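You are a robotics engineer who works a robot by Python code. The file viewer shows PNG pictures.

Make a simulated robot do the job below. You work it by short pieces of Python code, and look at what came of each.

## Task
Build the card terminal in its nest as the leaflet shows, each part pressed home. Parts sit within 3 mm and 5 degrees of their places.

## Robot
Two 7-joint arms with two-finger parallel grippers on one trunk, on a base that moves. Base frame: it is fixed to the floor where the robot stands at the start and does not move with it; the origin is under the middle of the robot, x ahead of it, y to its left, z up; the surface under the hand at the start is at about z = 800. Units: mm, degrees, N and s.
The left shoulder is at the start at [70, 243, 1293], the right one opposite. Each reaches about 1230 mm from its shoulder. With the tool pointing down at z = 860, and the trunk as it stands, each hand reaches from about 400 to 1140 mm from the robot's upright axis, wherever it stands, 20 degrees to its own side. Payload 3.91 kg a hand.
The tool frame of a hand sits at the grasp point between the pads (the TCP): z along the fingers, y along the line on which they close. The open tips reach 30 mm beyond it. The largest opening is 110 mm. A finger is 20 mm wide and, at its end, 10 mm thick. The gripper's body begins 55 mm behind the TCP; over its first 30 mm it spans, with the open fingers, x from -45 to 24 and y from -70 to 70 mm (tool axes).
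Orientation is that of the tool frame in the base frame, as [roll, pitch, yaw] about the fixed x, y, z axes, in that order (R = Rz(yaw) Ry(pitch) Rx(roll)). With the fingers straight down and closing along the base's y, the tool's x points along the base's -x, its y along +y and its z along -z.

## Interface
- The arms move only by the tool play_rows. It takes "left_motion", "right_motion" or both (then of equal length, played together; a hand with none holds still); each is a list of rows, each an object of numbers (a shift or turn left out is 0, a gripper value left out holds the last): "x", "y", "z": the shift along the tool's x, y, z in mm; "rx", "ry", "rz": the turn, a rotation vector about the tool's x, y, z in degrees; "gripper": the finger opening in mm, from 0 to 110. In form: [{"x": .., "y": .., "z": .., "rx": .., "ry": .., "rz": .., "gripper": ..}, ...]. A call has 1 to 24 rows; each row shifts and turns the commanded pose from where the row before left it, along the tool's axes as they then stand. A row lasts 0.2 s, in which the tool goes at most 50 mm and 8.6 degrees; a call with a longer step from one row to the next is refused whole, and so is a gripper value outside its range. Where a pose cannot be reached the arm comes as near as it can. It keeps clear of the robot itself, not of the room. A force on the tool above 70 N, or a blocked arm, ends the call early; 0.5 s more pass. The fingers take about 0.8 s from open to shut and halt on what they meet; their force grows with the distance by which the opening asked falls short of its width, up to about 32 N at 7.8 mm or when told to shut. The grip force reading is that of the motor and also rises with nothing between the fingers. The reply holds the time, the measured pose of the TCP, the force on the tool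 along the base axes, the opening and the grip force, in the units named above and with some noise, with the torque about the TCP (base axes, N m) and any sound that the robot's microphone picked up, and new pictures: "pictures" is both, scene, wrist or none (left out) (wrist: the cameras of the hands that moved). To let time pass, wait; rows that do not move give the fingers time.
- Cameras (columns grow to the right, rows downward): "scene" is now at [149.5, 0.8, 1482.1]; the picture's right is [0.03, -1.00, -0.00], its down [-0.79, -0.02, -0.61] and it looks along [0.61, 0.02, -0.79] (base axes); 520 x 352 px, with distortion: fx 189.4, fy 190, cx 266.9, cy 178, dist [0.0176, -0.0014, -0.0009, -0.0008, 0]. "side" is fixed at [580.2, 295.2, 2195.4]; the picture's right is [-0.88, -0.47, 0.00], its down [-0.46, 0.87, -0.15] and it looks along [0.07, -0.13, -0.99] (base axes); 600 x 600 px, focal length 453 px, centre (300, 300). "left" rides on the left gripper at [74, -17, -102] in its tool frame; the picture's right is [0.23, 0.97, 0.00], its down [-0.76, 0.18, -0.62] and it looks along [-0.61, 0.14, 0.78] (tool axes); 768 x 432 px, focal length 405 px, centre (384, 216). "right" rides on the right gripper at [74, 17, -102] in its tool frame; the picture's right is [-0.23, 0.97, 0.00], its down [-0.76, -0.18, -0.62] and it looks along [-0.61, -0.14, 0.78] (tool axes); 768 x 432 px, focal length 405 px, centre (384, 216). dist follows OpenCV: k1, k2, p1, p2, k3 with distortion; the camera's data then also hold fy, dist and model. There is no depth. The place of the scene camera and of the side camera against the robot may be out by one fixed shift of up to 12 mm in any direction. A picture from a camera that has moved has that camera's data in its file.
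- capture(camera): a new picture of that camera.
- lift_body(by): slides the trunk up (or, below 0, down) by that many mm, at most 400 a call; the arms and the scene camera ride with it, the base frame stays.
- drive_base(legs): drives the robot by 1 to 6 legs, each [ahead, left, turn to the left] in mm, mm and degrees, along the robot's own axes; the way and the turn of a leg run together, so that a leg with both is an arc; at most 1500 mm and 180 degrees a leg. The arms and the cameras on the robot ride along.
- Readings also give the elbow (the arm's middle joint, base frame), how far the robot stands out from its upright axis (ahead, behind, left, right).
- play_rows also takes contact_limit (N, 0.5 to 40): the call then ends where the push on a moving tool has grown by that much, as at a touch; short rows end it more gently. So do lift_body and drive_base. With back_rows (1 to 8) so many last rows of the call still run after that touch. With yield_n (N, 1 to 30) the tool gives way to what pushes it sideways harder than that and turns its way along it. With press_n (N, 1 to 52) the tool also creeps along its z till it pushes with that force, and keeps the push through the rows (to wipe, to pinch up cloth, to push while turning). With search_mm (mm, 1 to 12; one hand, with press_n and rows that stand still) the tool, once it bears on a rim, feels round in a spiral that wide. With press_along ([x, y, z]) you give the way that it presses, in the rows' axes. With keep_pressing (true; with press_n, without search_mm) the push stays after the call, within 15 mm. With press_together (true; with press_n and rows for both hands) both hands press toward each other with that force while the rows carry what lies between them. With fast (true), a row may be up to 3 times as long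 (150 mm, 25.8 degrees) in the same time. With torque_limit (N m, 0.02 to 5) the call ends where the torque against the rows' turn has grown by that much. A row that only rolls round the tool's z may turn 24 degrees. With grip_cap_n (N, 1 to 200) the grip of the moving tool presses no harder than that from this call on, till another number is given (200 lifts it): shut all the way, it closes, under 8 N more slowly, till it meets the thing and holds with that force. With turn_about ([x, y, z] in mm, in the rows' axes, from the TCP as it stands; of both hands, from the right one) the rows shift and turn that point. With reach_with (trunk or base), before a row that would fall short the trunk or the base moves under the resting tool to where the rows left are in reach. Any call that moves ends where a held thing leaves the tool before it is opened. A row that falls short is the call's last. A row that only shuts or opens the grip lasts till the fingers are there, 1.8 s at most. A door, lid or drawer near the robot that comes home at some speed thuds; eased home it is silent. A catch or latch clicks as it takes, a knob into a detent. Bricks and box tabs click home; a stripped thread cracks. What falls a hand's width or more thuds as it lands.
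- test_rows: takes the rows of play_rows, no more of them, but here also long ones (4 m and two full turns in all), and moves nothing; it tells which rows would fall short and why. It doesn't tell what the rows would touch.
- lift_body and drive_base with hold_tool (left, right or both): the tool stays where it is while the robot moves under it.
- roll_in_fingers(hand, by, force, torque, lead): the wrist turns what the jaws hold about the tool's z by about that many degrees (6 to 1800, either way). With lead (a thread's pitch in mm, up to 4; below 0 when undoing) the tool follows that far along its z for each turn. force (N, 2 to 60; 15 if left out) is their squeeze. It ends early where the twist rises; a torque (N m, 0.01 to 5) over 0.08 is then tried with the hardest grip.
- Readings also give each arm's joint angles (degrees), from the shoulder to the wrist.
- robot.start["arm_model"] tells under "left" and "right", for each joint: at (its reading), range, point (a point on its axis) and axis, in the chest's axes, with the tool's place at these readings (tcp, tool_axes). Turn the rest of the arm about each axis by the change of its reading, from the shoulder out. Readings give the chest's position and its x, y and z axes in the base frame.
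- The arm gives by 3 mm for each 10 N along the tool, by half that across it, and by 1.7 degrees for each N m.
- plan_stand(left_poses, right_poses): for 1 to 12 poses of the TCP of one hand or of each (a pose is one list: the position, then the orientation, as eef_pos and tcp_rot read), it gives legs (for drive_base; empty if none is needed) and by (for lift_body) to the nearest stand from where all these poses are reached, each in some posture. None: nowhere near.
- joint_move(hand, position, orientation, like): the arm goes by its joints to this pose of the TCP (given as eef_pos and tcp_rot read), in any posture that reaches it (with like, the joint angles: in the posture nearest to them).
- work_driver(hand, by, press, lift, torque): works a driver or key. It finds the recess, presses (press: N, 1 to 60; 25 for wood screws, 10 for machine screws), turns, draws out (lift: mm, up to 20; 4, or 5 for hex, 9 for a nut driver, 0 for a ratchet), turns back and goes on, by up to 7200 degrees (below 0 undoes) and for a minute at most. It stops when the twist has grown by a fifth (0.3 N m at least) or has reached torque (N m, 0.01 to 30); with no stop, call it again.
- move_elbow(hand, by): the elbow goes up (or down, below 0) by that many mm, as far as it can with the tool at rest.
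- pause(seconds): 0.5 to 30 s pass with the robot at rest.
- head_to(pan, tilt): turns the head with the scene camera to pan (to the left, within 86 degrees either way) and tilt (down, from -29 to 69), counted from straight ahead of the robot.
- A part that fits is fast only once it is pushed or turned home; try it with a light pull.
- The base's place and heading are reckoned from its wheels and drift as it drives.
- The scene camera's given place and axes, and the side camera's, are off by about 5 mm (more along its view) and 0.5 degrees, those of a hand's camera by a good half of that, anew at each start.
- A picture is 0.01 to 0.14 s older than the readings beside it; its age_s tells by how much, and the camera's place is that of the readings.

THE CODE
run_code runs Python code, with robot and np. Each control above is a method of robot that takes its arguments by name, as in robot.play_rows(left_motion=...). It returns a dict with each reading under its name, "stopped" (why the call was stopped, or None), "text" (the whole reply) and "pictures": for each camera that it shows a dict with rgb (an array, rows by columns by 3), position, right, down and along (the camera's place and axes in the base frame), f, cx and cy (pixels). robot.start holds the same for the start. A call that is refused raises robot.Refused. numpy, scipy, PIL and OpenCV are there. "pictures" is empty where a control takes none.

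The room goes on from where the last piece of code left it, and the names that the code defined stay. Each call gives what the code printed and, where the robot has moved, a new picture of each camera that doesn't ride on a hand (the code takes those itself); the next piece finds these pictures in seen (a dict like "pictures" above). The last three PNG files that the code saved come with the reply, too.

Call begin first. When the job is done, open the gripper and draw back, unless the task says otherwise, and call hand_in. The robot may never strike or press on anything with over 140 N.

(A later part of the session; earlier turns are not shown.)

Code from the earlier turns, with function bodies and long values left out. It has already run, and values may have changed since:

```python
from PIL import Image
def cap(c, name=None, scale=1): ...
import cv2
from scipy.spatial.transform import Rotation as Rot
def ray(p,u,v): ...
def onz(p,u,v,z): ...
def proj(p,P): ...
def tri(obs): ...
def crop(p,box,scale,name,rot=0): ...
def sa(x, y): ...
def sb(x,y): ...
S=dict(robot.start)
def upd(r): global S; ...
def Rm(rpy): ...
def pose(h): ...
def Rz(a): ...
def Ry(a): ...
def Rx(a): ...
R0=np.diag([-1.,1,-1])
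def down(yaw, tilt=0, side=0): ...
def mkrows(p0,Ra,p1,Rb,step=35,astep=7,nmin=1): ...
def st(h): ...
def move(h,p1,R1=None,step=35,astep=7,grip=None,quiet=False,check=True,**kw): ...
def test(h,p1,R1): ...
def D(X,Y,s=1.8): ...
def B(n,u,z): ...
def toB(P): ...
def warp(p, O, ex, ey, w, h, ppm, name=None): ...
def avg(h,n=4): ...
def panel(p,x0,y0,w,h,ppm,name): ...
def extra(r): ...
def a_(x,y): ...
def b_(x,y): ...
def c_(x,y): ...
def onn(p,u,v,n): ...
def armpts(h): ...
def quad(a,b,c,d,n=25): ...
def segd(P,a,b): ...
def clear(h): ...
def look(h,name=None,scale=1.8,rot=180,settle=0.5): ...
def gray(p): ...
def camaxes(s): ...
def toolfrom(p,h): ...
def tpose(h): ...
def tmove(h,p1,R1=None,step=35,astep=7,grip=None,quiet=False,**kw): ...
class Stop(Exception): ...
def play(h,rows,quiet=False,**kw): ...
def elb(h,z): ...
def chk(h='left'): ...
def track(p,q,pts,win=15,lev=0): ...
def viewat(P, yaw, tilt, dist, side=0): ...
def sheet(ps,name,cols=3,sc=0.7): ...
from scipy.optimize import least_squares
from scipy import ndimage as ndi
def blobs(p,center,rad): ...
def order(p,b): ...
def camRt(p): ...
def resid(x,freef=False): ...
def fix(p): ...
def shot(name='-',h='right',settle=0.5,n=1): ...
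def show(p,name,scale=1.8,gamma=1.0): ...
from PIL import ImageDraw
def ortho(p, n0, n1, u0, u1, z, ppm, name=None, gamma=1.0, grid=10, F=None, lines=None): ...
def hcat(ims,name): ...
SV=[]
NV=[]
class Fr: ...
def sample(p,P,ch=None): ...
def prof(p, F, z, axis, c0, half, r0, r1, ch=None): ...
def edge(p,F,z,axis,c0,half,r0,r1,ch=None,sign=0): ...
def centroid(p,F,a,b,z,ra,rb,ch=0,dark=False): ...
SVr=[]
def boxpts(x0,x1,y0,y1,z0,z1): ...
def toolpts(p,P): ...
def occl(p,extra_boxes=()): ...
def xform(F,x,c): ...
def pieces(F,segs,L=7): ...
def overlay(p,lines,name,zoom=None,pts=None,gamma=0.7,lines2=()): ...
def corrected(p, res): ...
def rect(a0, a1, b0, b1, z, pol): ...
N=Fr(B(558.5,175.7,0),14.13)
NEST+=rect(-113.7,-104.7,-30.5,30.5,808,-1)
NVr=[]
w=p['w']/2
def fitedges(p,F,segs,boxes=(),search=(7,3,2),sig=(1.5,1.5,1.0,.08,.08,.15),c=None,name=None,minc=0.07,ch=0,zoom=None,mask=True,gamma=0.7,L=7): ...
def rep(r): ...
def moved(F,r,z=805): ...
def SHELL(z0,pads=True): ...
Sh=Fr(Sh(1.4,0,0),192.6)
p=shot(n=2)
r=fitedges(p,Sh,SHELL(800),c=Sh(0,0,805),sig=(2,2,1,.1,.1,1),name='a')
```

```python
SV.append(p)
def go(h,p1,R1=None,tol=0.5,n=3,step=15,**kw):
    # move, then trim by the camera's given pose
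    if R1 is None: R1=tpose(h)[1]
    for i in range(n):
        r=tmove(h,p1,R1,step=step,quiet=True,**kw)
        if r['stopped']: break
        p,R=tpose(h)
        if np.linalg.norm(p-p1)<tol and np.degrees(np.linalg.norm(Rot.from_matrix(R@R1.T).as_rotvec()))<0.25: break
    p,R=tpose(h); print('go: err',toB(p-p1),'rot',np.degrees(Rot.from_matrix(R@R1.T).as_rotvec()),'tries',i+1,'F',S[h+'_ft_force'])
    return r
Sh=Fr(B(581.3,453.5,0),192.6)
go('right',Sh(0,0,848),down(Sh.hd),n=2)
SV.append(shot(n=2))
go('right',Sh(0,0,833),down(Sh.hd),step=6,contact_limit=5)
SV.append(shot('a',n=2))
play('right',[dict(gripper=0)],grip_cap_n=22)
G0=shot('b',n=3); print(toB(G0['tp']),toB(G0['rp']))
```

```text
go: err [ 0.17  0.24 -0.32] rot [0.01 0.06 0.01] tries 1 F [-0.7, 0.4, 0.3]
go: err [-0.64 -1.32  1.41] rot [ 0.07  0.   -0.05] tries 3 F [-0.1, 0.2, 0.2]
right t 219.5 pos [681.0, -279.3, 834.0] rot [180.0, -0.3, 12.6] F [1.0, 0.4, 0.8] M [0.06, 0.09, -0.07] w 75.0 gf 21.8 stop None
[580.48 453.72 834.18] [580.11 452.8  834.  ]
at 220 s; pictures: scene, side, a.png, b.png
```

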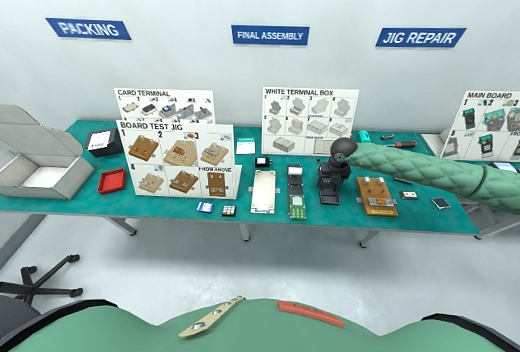

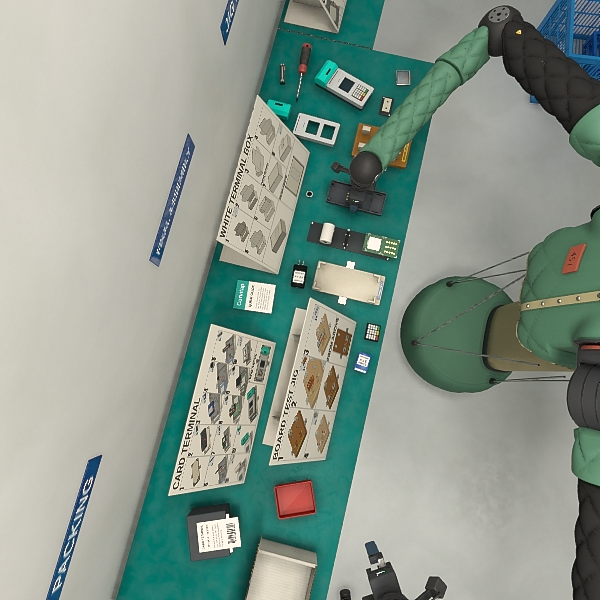

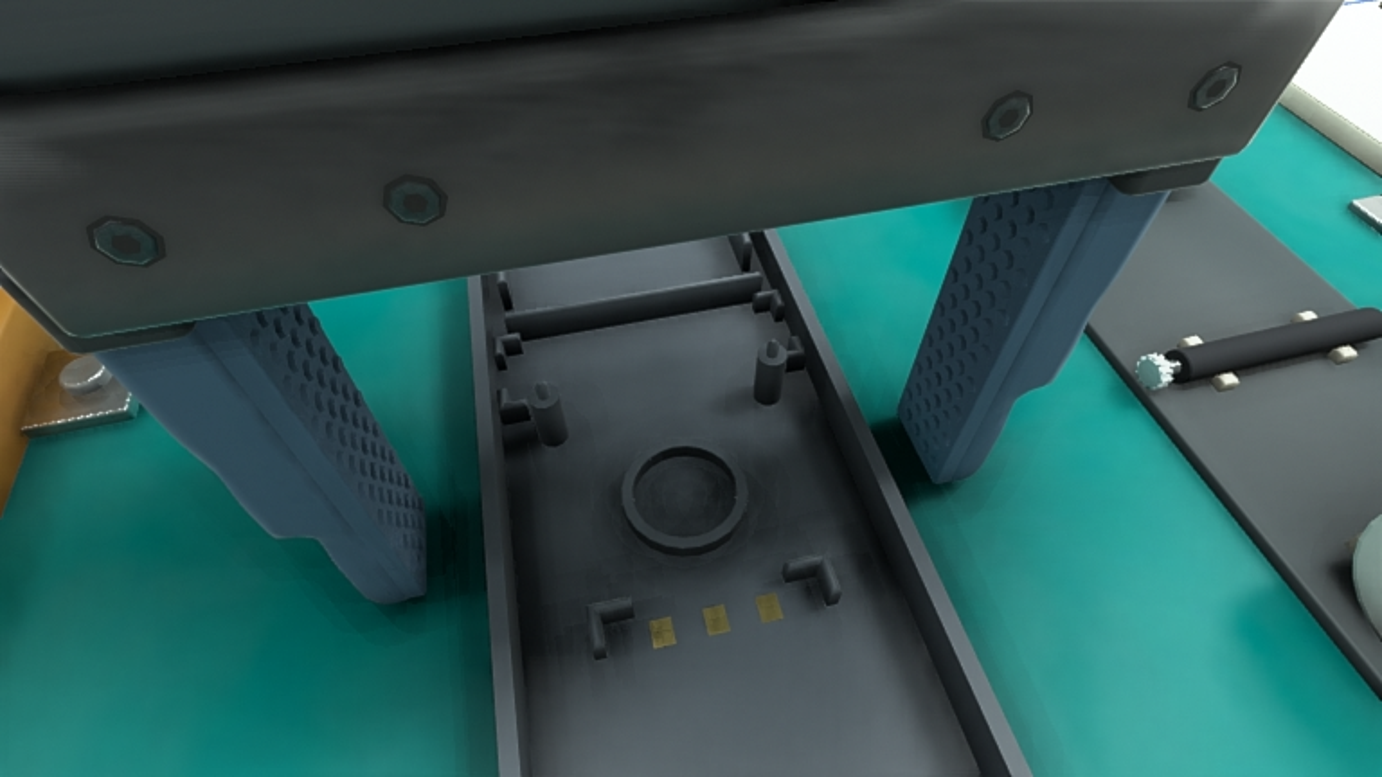

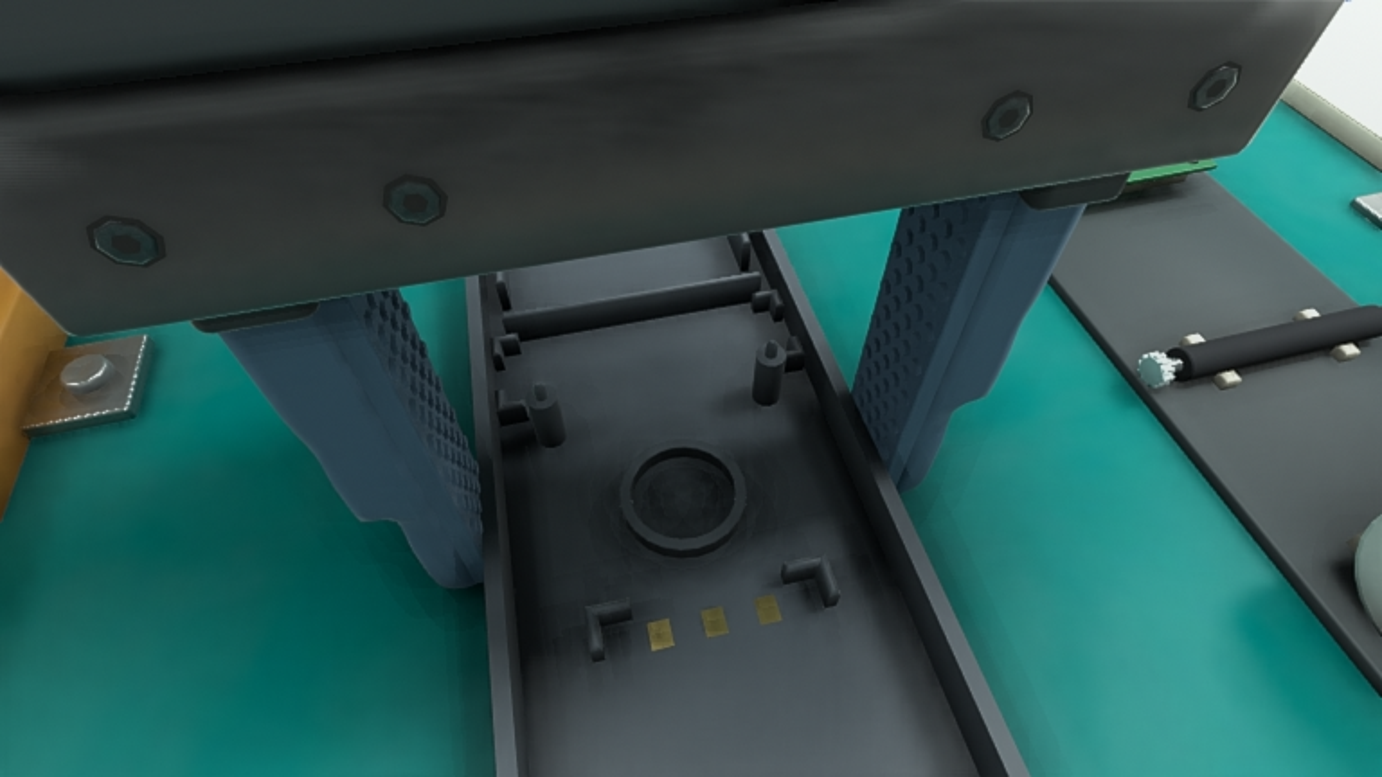

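```python
def measure(p,F,segs,x,c,sr=2.5,boxes=(),ch=0,minc=0.07,L=7):
    g=p['rgb'][...,ch].astype(np.float32); m=occl(p,boxes); T=xform(F,x,c); M=[]
    for k,s in enumerate(segs):
        A0,B0=F(*s[0]),F(*s[1]); n=max(1,int(round(np.linalg.norm(B0-A0)/L))); pol=s[2]
        for j in range(n):
            AB=T(np.array([A0+(B0-A0)*j/n,A0+(B0-A0)*(j+1)/n]))
            if ((AB-p['position'])@p['along']).min()<20: continue
            a,b=proj(p,AB); d=b-a; l=np.linalg.norm(d)
            if l<2: continue
            d/=l; nn=np.array([d[1],-d[0]]); ts=np.arange(-sr-1.5,sr+1.51,0.25); ss=np.linspace(0,1,max(4,int(l)))
            uv=(a+ss[:,None]*(b-a))[:,None]+ts[None,:,None]*nn
            if uv[...,0].min()<1 or uv[...,1].min()<1 or uv[...,0].max()>766 or uv[...,1].max()>430: continue
            if m[uv[...,1].astype(int),uv[...,0].astype(int)].any(): continue
            v=cv2.remap(g,uv[...,0].astype(np.float32),uv[...,1].astype(np.float32),cv2.INTER_CUBIC).mean(0)
            gr=np.gradient(ndi.gaussian_filter1d(v,1.5))*4/(v.mean()+25); gr=np.abs(gr) if pol==0 else gr*pol
            i=6+int(np.argmax(gr[6:-6]))
            if gr[i]<minc or gr[i]<gr[i-1] or gr[i]<gr[i+1]: continue
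            lo=hi=i
            while lo>0 and gr[lo-1]>.5*gr[i]: lo-=1
            while hi<len(gr)-1 and gr[hi+1]>.5*gr[i]: hi+=1
            w=gr[lo:hi+1]-.5*gr[i]; t=(ts[lo:hi+1]*w).sum()/w.sum()
            M.append((k,(j+.5)/n,*((a+b)/2+t*nn),*nn))
    return np.array(M).reshape(-1,6)
def bundle(views,F,model,par,psig,boxes=None,vsig=(.7,.7,.7,.08,.08,.1),srs=(4,2.5,1.5),x0=None,ch=0,minc=0.07):
    # par: dict of start values; '_a','_b','_h' move the frame itself
    par=dict(par); [par.setdefault(k,0.) for k in('_a','_b','_h')]; keys=list(par); p0=np.array([par[k] for k in keys],float); ps=np.array([psig.get(k,2.) for k in keys])
    X=np.zeros((len(views),6)) if x0 is None else np.array(x0); pv=p0.copy(); vs=np.array(vsig)
    def geo(pv):
        d=dict(zip(keys,pv)); return F.shift(d['_a'],d['_b'],d['_h']),model(d)
    for sr in srs:
        Fc,sg=geo(pv)
        Ms=[measure(p,Fc,sg,X[i],p['position'],sr,boxes[i] if boxes else (),ch=ch,minc=minc) for i,p in enumerate(views)]
        def res(v,raw=False):
            Fc,sg=geo(v[:len(keys)]); A=np.array([Fc(*s[0]) for s in sg]);Bq=np.array([Fc(*s[1]) for s in sg]); out=[]
            for i,(p,M) in enumerate(zip(views,Ms)):
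                k=M[:,0].astype(int); P=A[k]+(Bq[k]-A[k])*M[:,1:2]; x=v[len(keys)+6*i:len(keys)+6*i+6]
                out.append(((proj(p,xform(Fc,x,p['position'])(P))-M[:,2:4])*M[:,4:6]).sum(1))
            if raw: return out
            s=max(0.4,sr/4); r=np.concatenate(out)/s
            return np.r_[np.sign(r)*np.sqrt(2*np.log1p(r*r/2))*s/0.6,(v[:len(keys)]-p0)/ps,(v[len(keys):].reshape(-1,6)/vs).ravel()]
        sol=least_squares(res,np.r_[pv,X.ravel()],max_nfev=25); pv=sol.x[:len(keys)]; X=sol.x[len(keys):].reshape(-1,6)
    sd=np.sqrt(np.diag(np.linalg.inv(sol.jac.T@sol.jac)))
    print({k:'%.2f±%.2f'%(v,s) for k,v,s in zip(keys,pv,sd)})
    for i,r in enumerate(res(sol.x,True)): print(' view',i,len(r),'rms %.2f'%(1.48*np.median(np.abs(r)) if len(r) else 0),X[i])
    Fc,sg=geo(pv)
    return dict(zip(keys,pv)),Fc,[corrected(p,dict(x=X[i],c=p['position'])) for i,p in enumerate(views)]
def shellm(d,z0=800):
    zr=z0+d['h']; W=d['W']; Wi=d['Wi']; Li=d['Li']
    s=[((-85,W,zr-.3),(85,W,zr-.3),0),((85,-W,zr-.3),(-85,-W,zr-.3),0),((-70,Wi,zr),(55,Wi,zr),-1),((55,-Wi,zr),(-70,-Wi,zr),-1),((Li,30,zr),(Li,-30,zr),-1),((-Li,-20,zr),(-Li,20,zr),-1)]
    for b in(-d['pp'],0,d['pp']): s+=rect(d['pa']-d['pl'],d['pa']+d['pl'],b-d['pw'],b+d['pw'],z0+d['pz'],1)
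    return s
x0=[fitedges(p,Sh,SHELL(800))['x'] for p in SV]
SP,ShF,SVr=bundle(SV,Sh,shellm,dict(h=12.5,W=38.9,Wi=36.25,Li=91.3,pp=10.2,pa=-27.9,pl=2.6,pw=2.1,pz=2.5),dict(pz=.3),x0=x0)
print(ShF)
overlay(SVr[5],[[ShF(*s[0]),ShF(*s[1])] for s in shellm(SP)],'a')
```

```text
{'h': '14.14±0.39', 'W': '38.83±0.09', 'Wi': '35.55±0.08', 'Li': '90.43±0.23', 'pp': '10.21±0.06', 'pa': '-27.99±0.12', 'pl': '2.61±0.04', 'pw': '2.11±0.04', 'pz': '2.73±0.28', '_a': '0.43±0.31', '_b': '0.06±0.28', '_h': '0.01±0.04'}
 view 0 107 rms 0.14 [-0.86  0.81  0.61  0.06  0.02 -0.01]
 view 1 89 rms 0.09 [-0.63 -0.12 -0.5  -0.    0.03  0.  ]
 view 2 106 rms 0.16 [ 0.2  -0.19 -0.68 -0.    0.02  0.13]
 view 3 90 rms 0.08 [ 0.79  0.52 -0.92  0.03 -0.02  0.05]
 view 4 85 rms 0.13 [ 0.53 -0.56  0.71  0.   -0.03  0.02]
 view 5 73 rms 0.15 [ 0.57 -1.02  0.56 -0.03  0.01 -0.04]
 view 6 72 rms 0.17 [-0.65  0.55  1.69  0.03  0.05 -0.09]
Fr(B=[580.87 453.42], hd=192.61)
at 220 s; pictures: a.png
```

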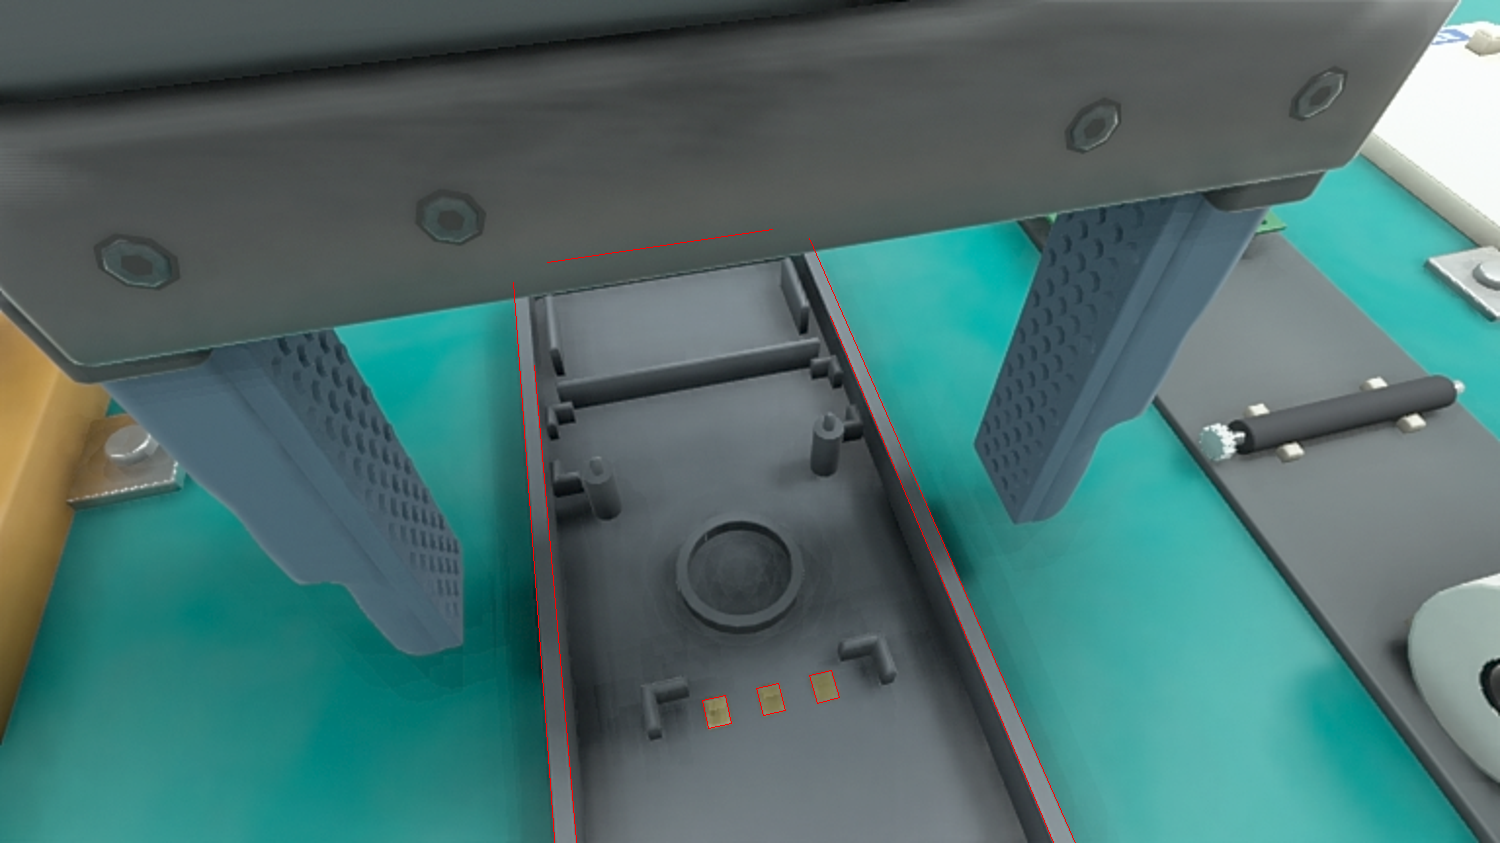

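```python
def T4(p,R): M=np.eye(4); M[:3,:3]=R; M[:3,3]=p; return M
def FT(F,z0): return T4(F(0,0,z0),Rz(F.hd))
def fitT(F,z0,r):
    return T4(r['T'](F(0,0,z0)),Rot.from_rotvec(np.radians(r['x'][3:])).as_matrix()@Rz(F.hd))
def toolT(p): return T4(p['tp'],p['tR'])
def descr(M): return 'xyz %s rotvec %s'%(M[:3,3],np.degrees(Rot.from_matrix(M[:3,:3]).as_rotvec()))
def nestm(d):
    W=d['W'];z=d['z']; ze=z-1
    s=[((-72,W,ze),(-14,W,ze),1),((14,W,ze),(72,W,ze),1),((72,-W,ze),(14,-W,ze),1),((-14,-W,ze),(-72,-W,ze),1),((d['far'],20,ze),(d['far'],-20,ze),1)]
    t=d['t']; s+=[((t,69,d['tz']),(t,52,d['tz']),1),((t,-52,d['tz']),(t,-69,d['tz']),1),((-t,52,800.5),(-t,69,800.5),1),((-t,-69,800.5),(-t,-52,800.5),1)]
    s+=[((-9,d['tw'],802),(9,d['tw'],802),1),((9,-d['tw'],802),(-9,-d['tw'],802),1)]
    s+=rect(d['l0'],d['l1'],-d['lw'],d['lw'],z,-1)
    return s
x0=[fitedges(p,N,NEST)['x'] for p in NV]
NP,N,NVr=bundle(NV,N,nestm,dict(W=47.8,z=808,far=101.8,t=11.6,tz=802,tw=71,l0=-113.7,l1=-104.7,lw=30.5),dict(tz=.5),x0=x0); print(N)
NEST=nestm(NP)
ortho(NVr[1],-105,-70,-55,55,NP['z'],13,'a',F=N,grid=5,lines=[[(-93.8,-38.8),(-93.8,38.8),(93.8,38.8),(93.8,-38.8),(-93.8,-38.8)]]); ortho(NVr[2],70,105,-55,55,NP['z'],13,'b',F=N,grid=5,lines=[[(-93.8,-38.8),(-93.8,38.8),(93.8,38.8),(93.8,-38.8),(-93.8,-38.8)]]);
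r=fitedges(G0,ShF,shellm(SP),c=ShF(0,0,805),sig=(2,2,2,.15,.15,1)); rep(r)
IH=np.linalg.inv(toolT(G0))@fitT(ShF,800,r); print(descr(IH@T4([0,0,0],R0)))
p,R=pose('right'); move('right',p+[0,0,12],step=4,quiet=True)
kp=[D(660,634),D(714,622),D(767,609)]
G=shot(); print(track(G0,G,kp))
```

```text
{'W': '47.91±0.16', 'z': '807.75±0.77', 'far': '102.87±0.39', 't': '11.69±0.11', 'tz': '801.98±0.39', 'tw': '69.96±0.13', 'l0': '-113.76±0.36', 'l1': '-104.81±0.37', 'lw': '30.49±0.29', '_a': '-0.43±0.41', '_b': '0.22±0.40', '_h': '-0.05±0.07'}
 view 0 52 rms 0.16 [ 0.32 -0.7  -0.95 -0.05 -0.02  0.05]
 view 1 65 rms 0.08 [ 0.18  0.98  0.86  0.02 -0.05 -0.02]
 view 2 27 rms 0.10 [-0.33 -0.5   0.04 -0.03  0.02 -0.03]
 view 3 51 rms 0.08 [-0.21  0.18  0.63  0.01  0.01  0.04]
Fr(B=[558.07 175.91], hd=14.08)
n 47 rms 0.18 x [-0.08 -1.25  1.73  0.02  0.02  0.02] sd [0.08 0.03 0.11 0.15 0.11 0.05]
xyz [-0.1   0.77 32.45] rotvec [ 0.21 -0.22  0.04]
[[-0.   -0.03]
 [-0.04 -0.04]
 [-0.04  0.  ]]
at 221 s; pictures: scene, side, a.png, b.png
```

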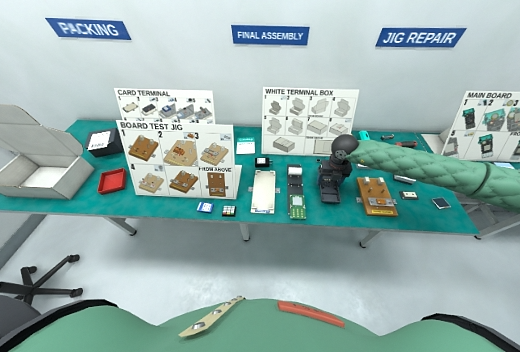

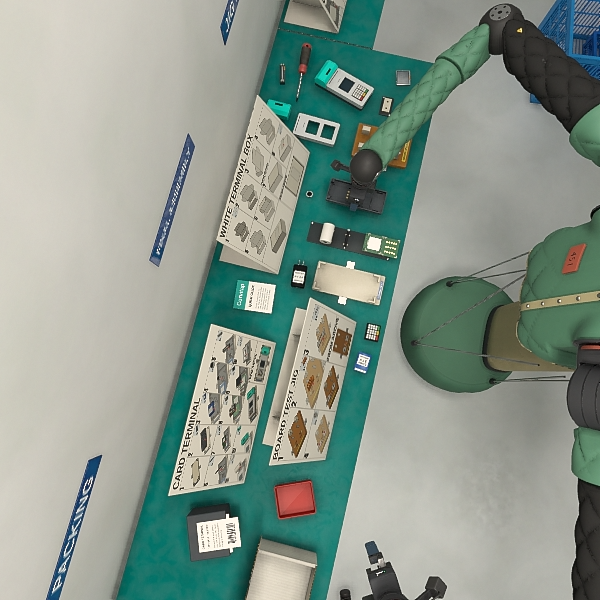

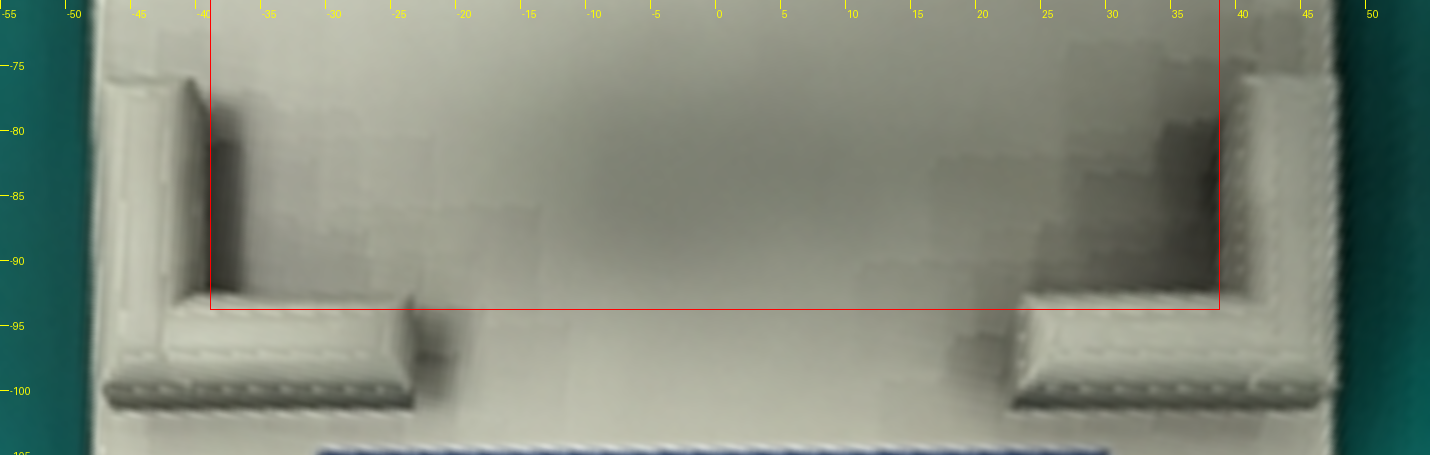

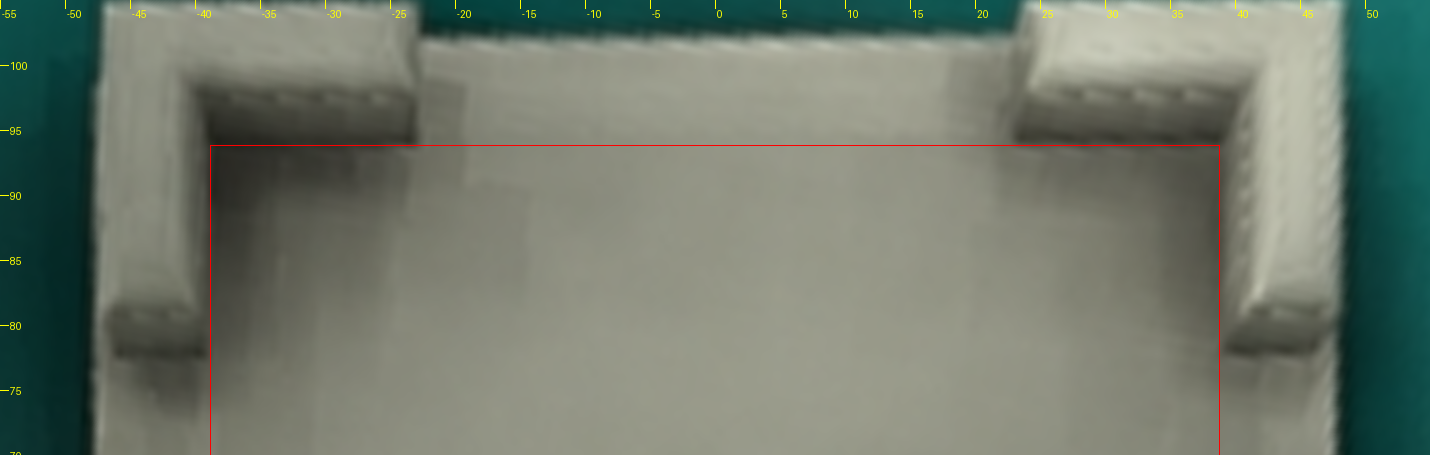

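```python
def turn_to(h,p1,yaw0,yaw1,tilt=0,step=30,astep=7):
    # straight carry while yawing from yaw0 to yaw1 (signed, may exceed 180)
    p0,Ra=pose(h); n=max(1,int(np.ceil(abs(yaw1-yaw0)/80))); rows=[]; pa=p0
    for i in range(1,n+1):
        pb=p0+(np.array(p1)-p0)*i/n; Rb=down(yaw0+(yaw1-yaw0)*i/n,tilt); rows+=mkrows(pa,Ra,pb,Rb,step,astep); pa,Ra=pb,Rb
    for i in range(0,len(rows),24): play(h,rows[i:i+24],quiet=True)
    print('turn_to',toB(pose(h)[0]),S[h+'_joint angles'])
p,R=pose('right'); move('right',[p[0],p[1],930],step=20,quiet=True)
turn_to('right',B(570,330,930),-167.4,14.1)
move('right',N(0,0,930),down(14.1),quiet=True,step=25)
move('right',N(0,0,872),down(14.1),quiet=True,step=15)
def heldbox(IH,a0,a1,b0,b1,z0,z1):
    P=boxpts(a0,a1,-b1,-b0,z0,z1); return P@IH[:3,:3].T+IH[:3,3]
HB=[heldbox(IH,-95,95,-40,40,0,17)]
def where(name=None,n=1,model=None):
    p=shot(n=n); r=fitedges(p,N,model or NEST,boxes=HB,name=name,search=(6,2.5)); q=corrected(p,r); q['fit']=r
    return q
def perr(q,TG):
    # pose of the held part in the target's frame: along, right, up, rotvec
    M=np.linalg.inv(TG)@toolT(q)@IH; return np.r_[M[0,3],-M[1,3],M[2,3]],np.degrees(Rot.from_matrix(M[:3,:3]).as_rotvec())
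TG=FT(N,807.9)
q=where('a'); rep(q['fit']); print(perr(q,TG),track(G0,q,kp))
for d in [dict(),dict(),dict(x=1),dict(x=1),dict(x=-1),dict(x=-1),dict(y=1),dict(y=1),dict(y=-1),dict(y=-1),dict(z=1),dict(z=1),dict(z=-1),dict(z=-1)]:
    play('right',[d or dict(x=0)],quiet=True); q=where(); print(d,perr(q,TG)[0],'cam',N.inv(q['tp']-q['off']),'rp',N.inv(q['rp']),S['right_elbow'],S['chest position'])
```

```text
turn_to [573.89 329.75 929.6 ] [74.6, 45.2, -92.7, 120.0, -106.3, 83.5, -103.0]
n 3 rms 0.06 x [-1.11  1.66 -0.53  0.02  0.01  0.03] sd [0.56 0.51 0.93 0.08 0.08 0.15]
(array([ 0.6 , -1.39, 31.58]), array([-0.25, -0.36,  0.15])) [[ 0.06  0.22]
 [-0.83  0.3 ]
 [-0.12  3.75]]
{} [ 0.61 -1.4  31.61] cam [ -0.35  -2.62 871.39] rp [ -1.67   0.36 872.2 ] [643.2, -516.2, 1135.2] [13.7, -195.0, 1292.8]
{} [ 0.59 -1.41 31.62] cam [ -0.33  -2.72 871.39] rp [ -1.65   0.26 872.2 ] [644.3, -513.7, 1132.4] [13.7, -195.0, 1292.8]
{'x': 1} [-0.93 -0.68 32.97] cam [ -1.16   0.11 873.32] rp [ -2.13  -1.92 871.6 ] [644.3, -513.7, 1132.4] [13.7, -195.0, 1292.8]
{'x': 1} [-1.99 -1.27 31.2 ] cam [ -2.96  -1.63 872.64] rp [ -3.73  -1.7  871.7 ] [644.3, -513.7, 1132.4] [13.7, -195.0, 1292.8]
{'x': -1} [-1.17 -2.17 30.83] cam [ -1.47  -2.13 873.59] rp [ -3.2   -2.19 871.2 ] [643.7, -514.5, 1134.9] [13.7, -195.0, 1292.8]
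{'x': -1} [-0.14 -2.05 31.2 ] cam [ -0.11  -2.29 872.77] rp [ -2.16  -2.24 873.1 ] [644.8, -513.7, 1133.3] [13.7, -195.0, 1292.8]
{'y': 1} [-0.23 -2.89 30.03] cam [ -1.    -2.91 872.36] rp [ -2.28  -1.75 870.7 ] [648.1, -513.6, 1134.1] [13.7, -195.0, 1292.8]
{'y': 1} [ 0.66 -3.78 29.55] cam [ -1.03  -2.59 871.42] rp [ -0.58  -3.59 870.6 ] [644.3, -510.9, 1131.8] [13.7, -195.0, 1292.8]
{'y': -1} [ 0.7  -3.79 29.53] cam [ -1.03  -2.58 871.42] rp [ -0.58  -3.59 870.5 ] [644.3, -510.9, 1131.8] [13.7, -195.0, 1292.8]
{'y': -1} [ 0.13 -2.11 30.27] cam [ -1.09  -1.88 872.68] rp [ -0.82  -3.03 871.6 ] [646.1, -517.2, 1134.3] [13.7, -195.0, 1292.8]
{'z': 1} [ 0.04 -2.88 29.73] cam [ -1.06  -3.27 871.13] rp [ -1.04  -1.75 871.8 ] [647.6, -513.0, 1136.9] [13.7, -195.0, 1292.8]
{'z': 1} [ 0.07 -2.11 28.11] cam [ -0.97  -2.4  870.42] rp [ -2.79  -2.19 868.2 ] [644.3, -514.7, 1133.5] [13.7, -195.0, 1292.8]
{'z': -1} [ 0.06 -1.94 28.65] cam [ -0.99  -2.29 870.93] rp [ -2.81  -2.09 868.7 ] [644.3, -514.7, 1133.5] [13.7, -195.0, 1292.8]
{'z': -1} [ 0.1  -1.76 30.03] cam [ -0.49  -0.75 871.67] rp [ -1.28  -2.02 870.3 ] [645.4, -512.1, 1132.5] [13.7, -195.0, 1292.8]
at 246 s; pictures: scene, side, a.png
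```

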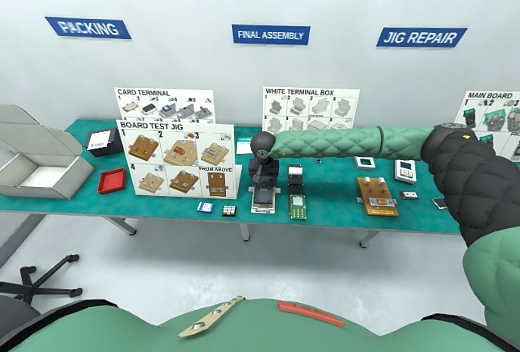

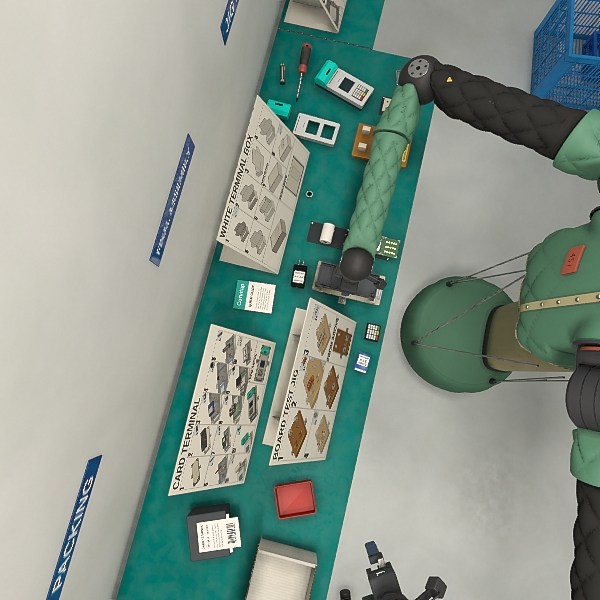

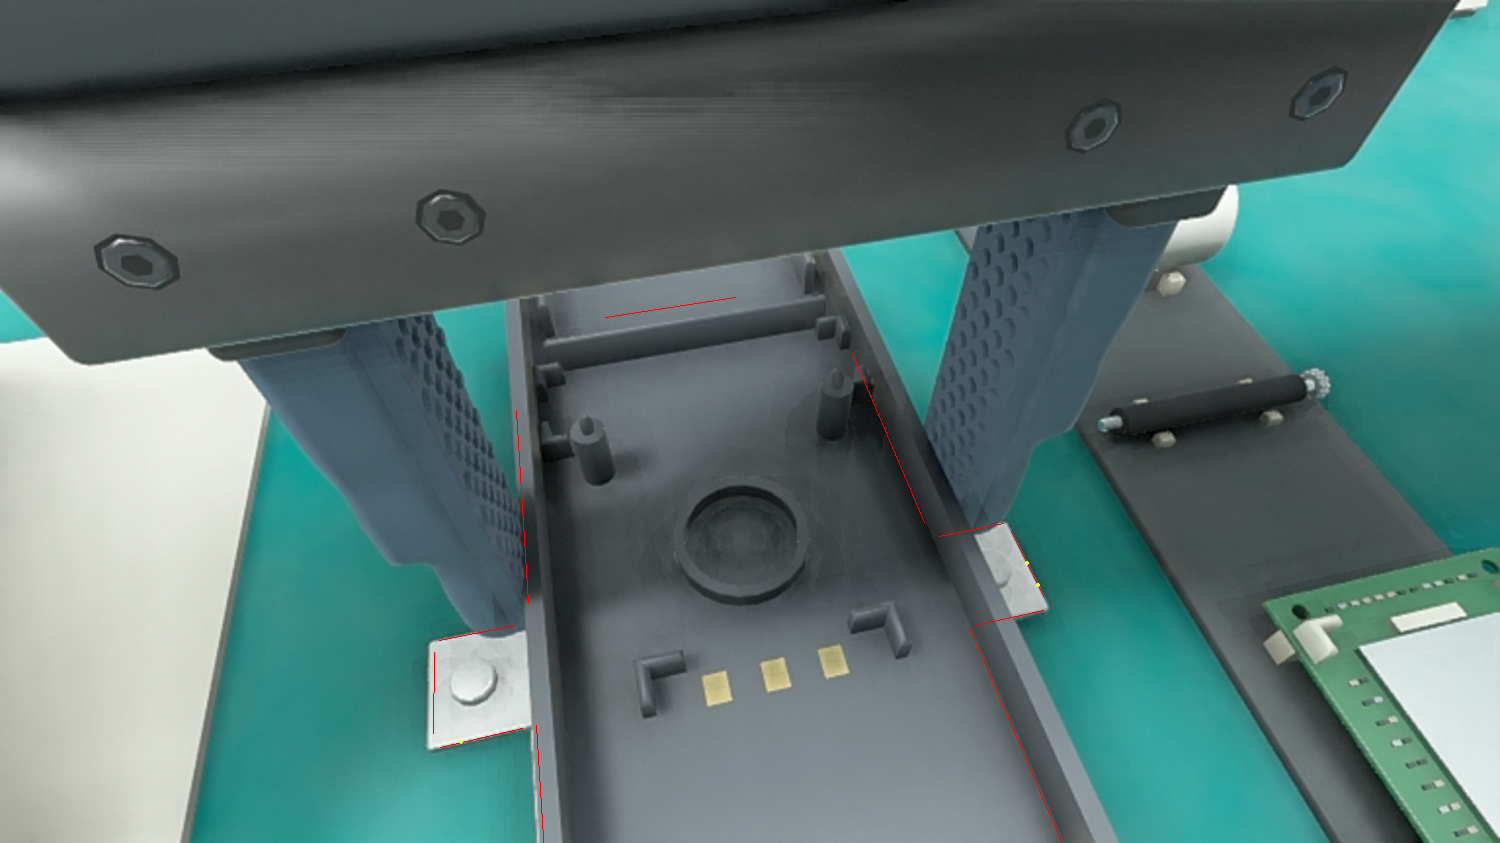

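```python
hcat([ortho(NVr[0],-90,170,-150,180,803,2.4,F=N,grid=20,gamma=.7),ortho(NVr[3],-90,170,-150,180,803,2.4,F=N,grid=20,gamma=.7)],'a')
for p in NVr:
    print('strip L',[edge(p,N,803,'b',105,5,a-5,a+5,1) for a in(0,30,60,110,130)],'btj',[edge(p,N,803,'b',-106,5,a-5,a+5,0) for a in(0,30,60,100)],'btj far',edge(p,N,803,'a',132,8,-140,-112,0))
```

```text
strip L [101.39, 101.46, 101.44, 109.24, 101.45] btj [-108.51, -109.96, -110.0, -109.67] btj far 136.61
strip L [101.22, 101.26, 101.29, 103.93, 109.11] btj [-103.56, -109.7, -110.53, -110.02] btj far 136.48
strip L [101.26, 101.32, 101.33, 101.44, 101.58] btj [nan, -110.53, -110.08, -101.55] btj far 136.76
strip L [101.53, 101.49, 101.53, 109.46, 101.41] btj [-103.53, -108.9, -110.24, -110.68] btj far 136.71
at 246 s; pictures: a.png
```

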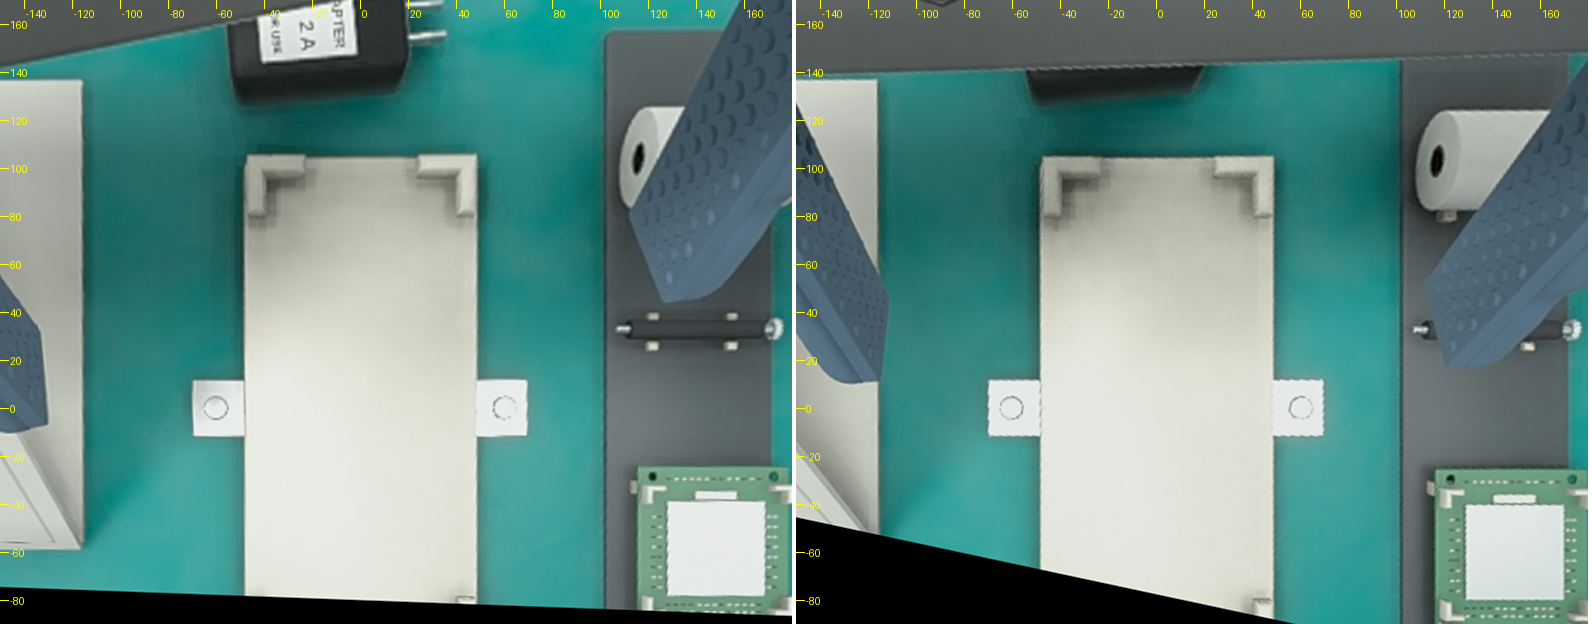

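```python
def occl(p,extra_boxes=()):
    m=np.zeros((432,768),np.uint8); w=p['w']/2+1.5
    body=np.array([D(-200,380),D(70,342),D(1240,164),D(1350,20),D(1350,-50),D(-200,-50)])
    cv2.fillPoly(m,[body.round().astype(np.int32)],1)
    hs=[]
    for s in(1,-1):
        hs.append(boxpts(-10.5,10.5,s*(w-.5)+.7,s*(w+10)+.7,5,30)); hs.append(boxpts(-11,11,s*(w-.5)+.7,s*(w+17)+.7,-55,12))
    for P in hs+list(extra_boxes):
        W=toolpts(p,P); d=(W-p['position'])@p['along']
        uv=np.clip(proj(p,W),-3000,3000); cv2.fillConvexPoly(m,cv2.convexHull(uv.round().astype(np.int32)),1)
    return m
def measure(p,F,segs,x,c,sr=2.5,boxes=(),ch=0,minc=0.07,L=7):
    G_=[p['rgb'][...,k].astype(np.float32) for k in range(3)]; m=occl(p,boxes); T=xform(F,x,c); M=[]
    for k,s in enumerate(segs):
        g=G_[s[3] if len(s)>3 else ch]
        A0,B0=F(*s[0]),F(*s[1]); n=max(1,int(round(np.linalg.norm(B0-A0)/L))); pol=s[2]
        for j in range(n):
            AB=T(np.array([A0+(B0-A0)*j/n,A0+(B0-A0)*(j+1)/n]))
            if ((AB-p['position'])@p['along']).min()<20: continue
            a,b=proj(p,AB); d=b-a; l=np.linalg.norm(d)
            if l<2: continue
            d/=l; nn=np.array([d[1],-d[0]]); ts=np.arange(-sr-1.5,sr+1.51,0.25); ss=np.linspace(0,1,max(4,int(l)))
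            uv=(a+ss[:,None]*(b-a))[:,None]+ts[None,:,None]*nn
            if uv[...,0].min()<1 or uv[...,1].min()<1 or uv[...,0].max()>766 or uv[...,1].max()>430: continue
            mk=m[uv[...,1].astype(int),uv[...,0].astype(int)].any(0)
            if mk[len(ts)//2]: continue
            v=cv2.remap(g,uv[...,0].astype(np.float32),uv[...,1].astype(np.float32),cv2.INTER_CUBIC).mean(0)
            gr=np.gradient(ndi.gaussian_filter1d(v,1.5))*4/(v.mean()+25); gr=np.abs(gr) if pol==0 else gr*pol
            g2=gr*(~ndi.binary_dilation(mk,iterations=4))
            i=6+int(np.argmax(g2[6:-6]))
            if g2[i]<minc or gr[i]<gr[i-1] or gr[i]<gr[i+1]: continue
            lo=hi=i
            while lo>0 and gr[lo-1]>.5*gr[i]: lo-=1
            while hi<len(gr)-1 and gr[hi+1]>.5*gr[i]: hi+=1
            w=gr[lo:hi+1]-.5*gr[i]; t=(ts[lo:hi+1]*w).sum()/w.sum()
            M.append((k,(j+.5)/n,*((a+b)/2+t*nn),*nn))
    return np.array(M).reshape(-1,6)
def fitedges(p,F,segs,boxes=(),search=(7,3,2),sig=(1.2,1.2,1.0,.06,.06,.1),c=None,name=None,minc=0.07,ch=0,zoom=None,gamma=0.7,L=7,lines2=()):
    c=np.array(p['position']) if c is None else c
    x=np.zeros(6); sig=np.array(sig); A=np.array([F(*s[0]) for s in segs]);Bq=np.array([F(*s[1]) for s in segs])
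    for sr in search:
        M=measure(p,F,segs,x,c,sr,boxes,ch,minc,L)
        if len(M)<3: raise Stop('too few edges')
        k=M[:,0].astype(int); P=A[k]+(Bq[k]-A[k])*M[:,1:2]; U=M[:,2:4]; Nn=M[:,4:6]
        def f(x,s):
            r=((proj(p,xform(F,x,c)(P))-U)*Nn).sum(1)/s
            return np.r_[np.sign(r)*np.sqrt(2*np.log1p(r*r/2))*s/0.5,x/sig]
        for s in ((sr/3,0.4) if sr>2 else (0.4,)): sol=least_squares(f,x,args=(max(s,0.4),)); x=sol.x
    r=((proj(p,xform(F,x,c)(P))-U)*Nn).sum(1); sd=np.sqrt(np.diag(np.linalg.inv(sol.jac.T@sol.jac)))
    res=dict(x=x,c=c,n=len(M),rms=float(np.median(np.abs(r))*1.48),sd=sd,T=xform(F,x,c),U=U,r=r,k=k)
    if name: overlay(p,[res['T'](np.array([F(*s[0]),F(*s[1])])) for s in segs],name,zoom,U,gamma,lines2)
    return res
def nestm2(d):
    s=nestm(d)
    s+=[((-22,d['sl'],800),(80,d['sl'],800),1,1),((80,d['sl'],800),(150,d['sl'],800),1,1),((-110,d['sl'],800),(-22,d['sl'],800),1,1)]
    s+=[((-40,d['b0'],d['bz']),(130,d['b1'],d['bz']),1,0),((d['bf'],-120,d['bz']),(d['bf'],-190,d['bz']),1,0)]
    return s
NV.append(shot(n=2)); NB=[()]*4+[HB]
move('right',N(0,0,856),down(14.1),quiet=True,step=8); NV.append(shot(n=2)); NB.append(HB)
par=dict(NP,sl=101.2,b0=-116,b1=-116,bz=803,bf=136.6,_a=0,_b=0,_h=0)
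x0=[fitedges(p,N,nestm2(par),boxes=b)['x'] for p,b in zip(NV,NB)]
NP,N,NVr=bundle(NV,N,nestm2,par,dict(tz=.5,bz=.7),x0=x0,boxes=NB); print(N); NEST=nestm2(NP)
TG=FT(N,807.9)
q=where('a'); rep(q['fit']); print(perr(q,TG))
```

```text
{'W': '47.97±0.14', 'z': '807.52±0.66', 'far': '102.98±0.35', 't': '11.70±0.11', 'tz': '801.98±0.39', 'tw': '70.11±0.11', 'l0': '-113.75±0.32', 'l1': '-104.79±0.33', 'lw': '30.52±0.27', '_a': '-0.03±0.34', '_b': '-0.27±0.32', '_h': '-0.01±0.05', 'sl': '102.75±0.14', 'b0': '-115.78±0.27', 'b1': '-116.01±0.29', 'bz': '802.67±0.49', 'bf': '136.79±0.44'}
 view 0 116 rms 0.09 [ 0.44 -0.99 -1.42 -0.04 -0.03  0.08]
 view 1 93 rms 0.06 [ 0.32  0.85  0.77 -0.01 -0.05 -0.04]
 view 2 52 rms 0.16 [-0.34 -0.53  0.07 -0.09 -0.01 -0.07]
 view 3 101 rms 0.07 [-0.18 -0.07  0.77  0.01  0.01  0.09]
 view 4 36 rms 0.06 [-0.11 -0.52  0.79 -0.03 -0.   -0.03]
 view 5 37 rms 0.10 [-0.14  1.29  0.22  0.07  0.01  0.02]
Fr(B=[558.05 175.64], hd=14.07)
n 37 rms 0.09 x [-0.08  1.48  0.23  0.03  0.    0.01] sd [0.2  0.23 0.1  0.05 0.05 0.06]
(array([-0.25, -0.23, 17.28]), array([-0.2 , -0.42,  0.23]))
at 248 s; pictures: scene, side, a.png
```

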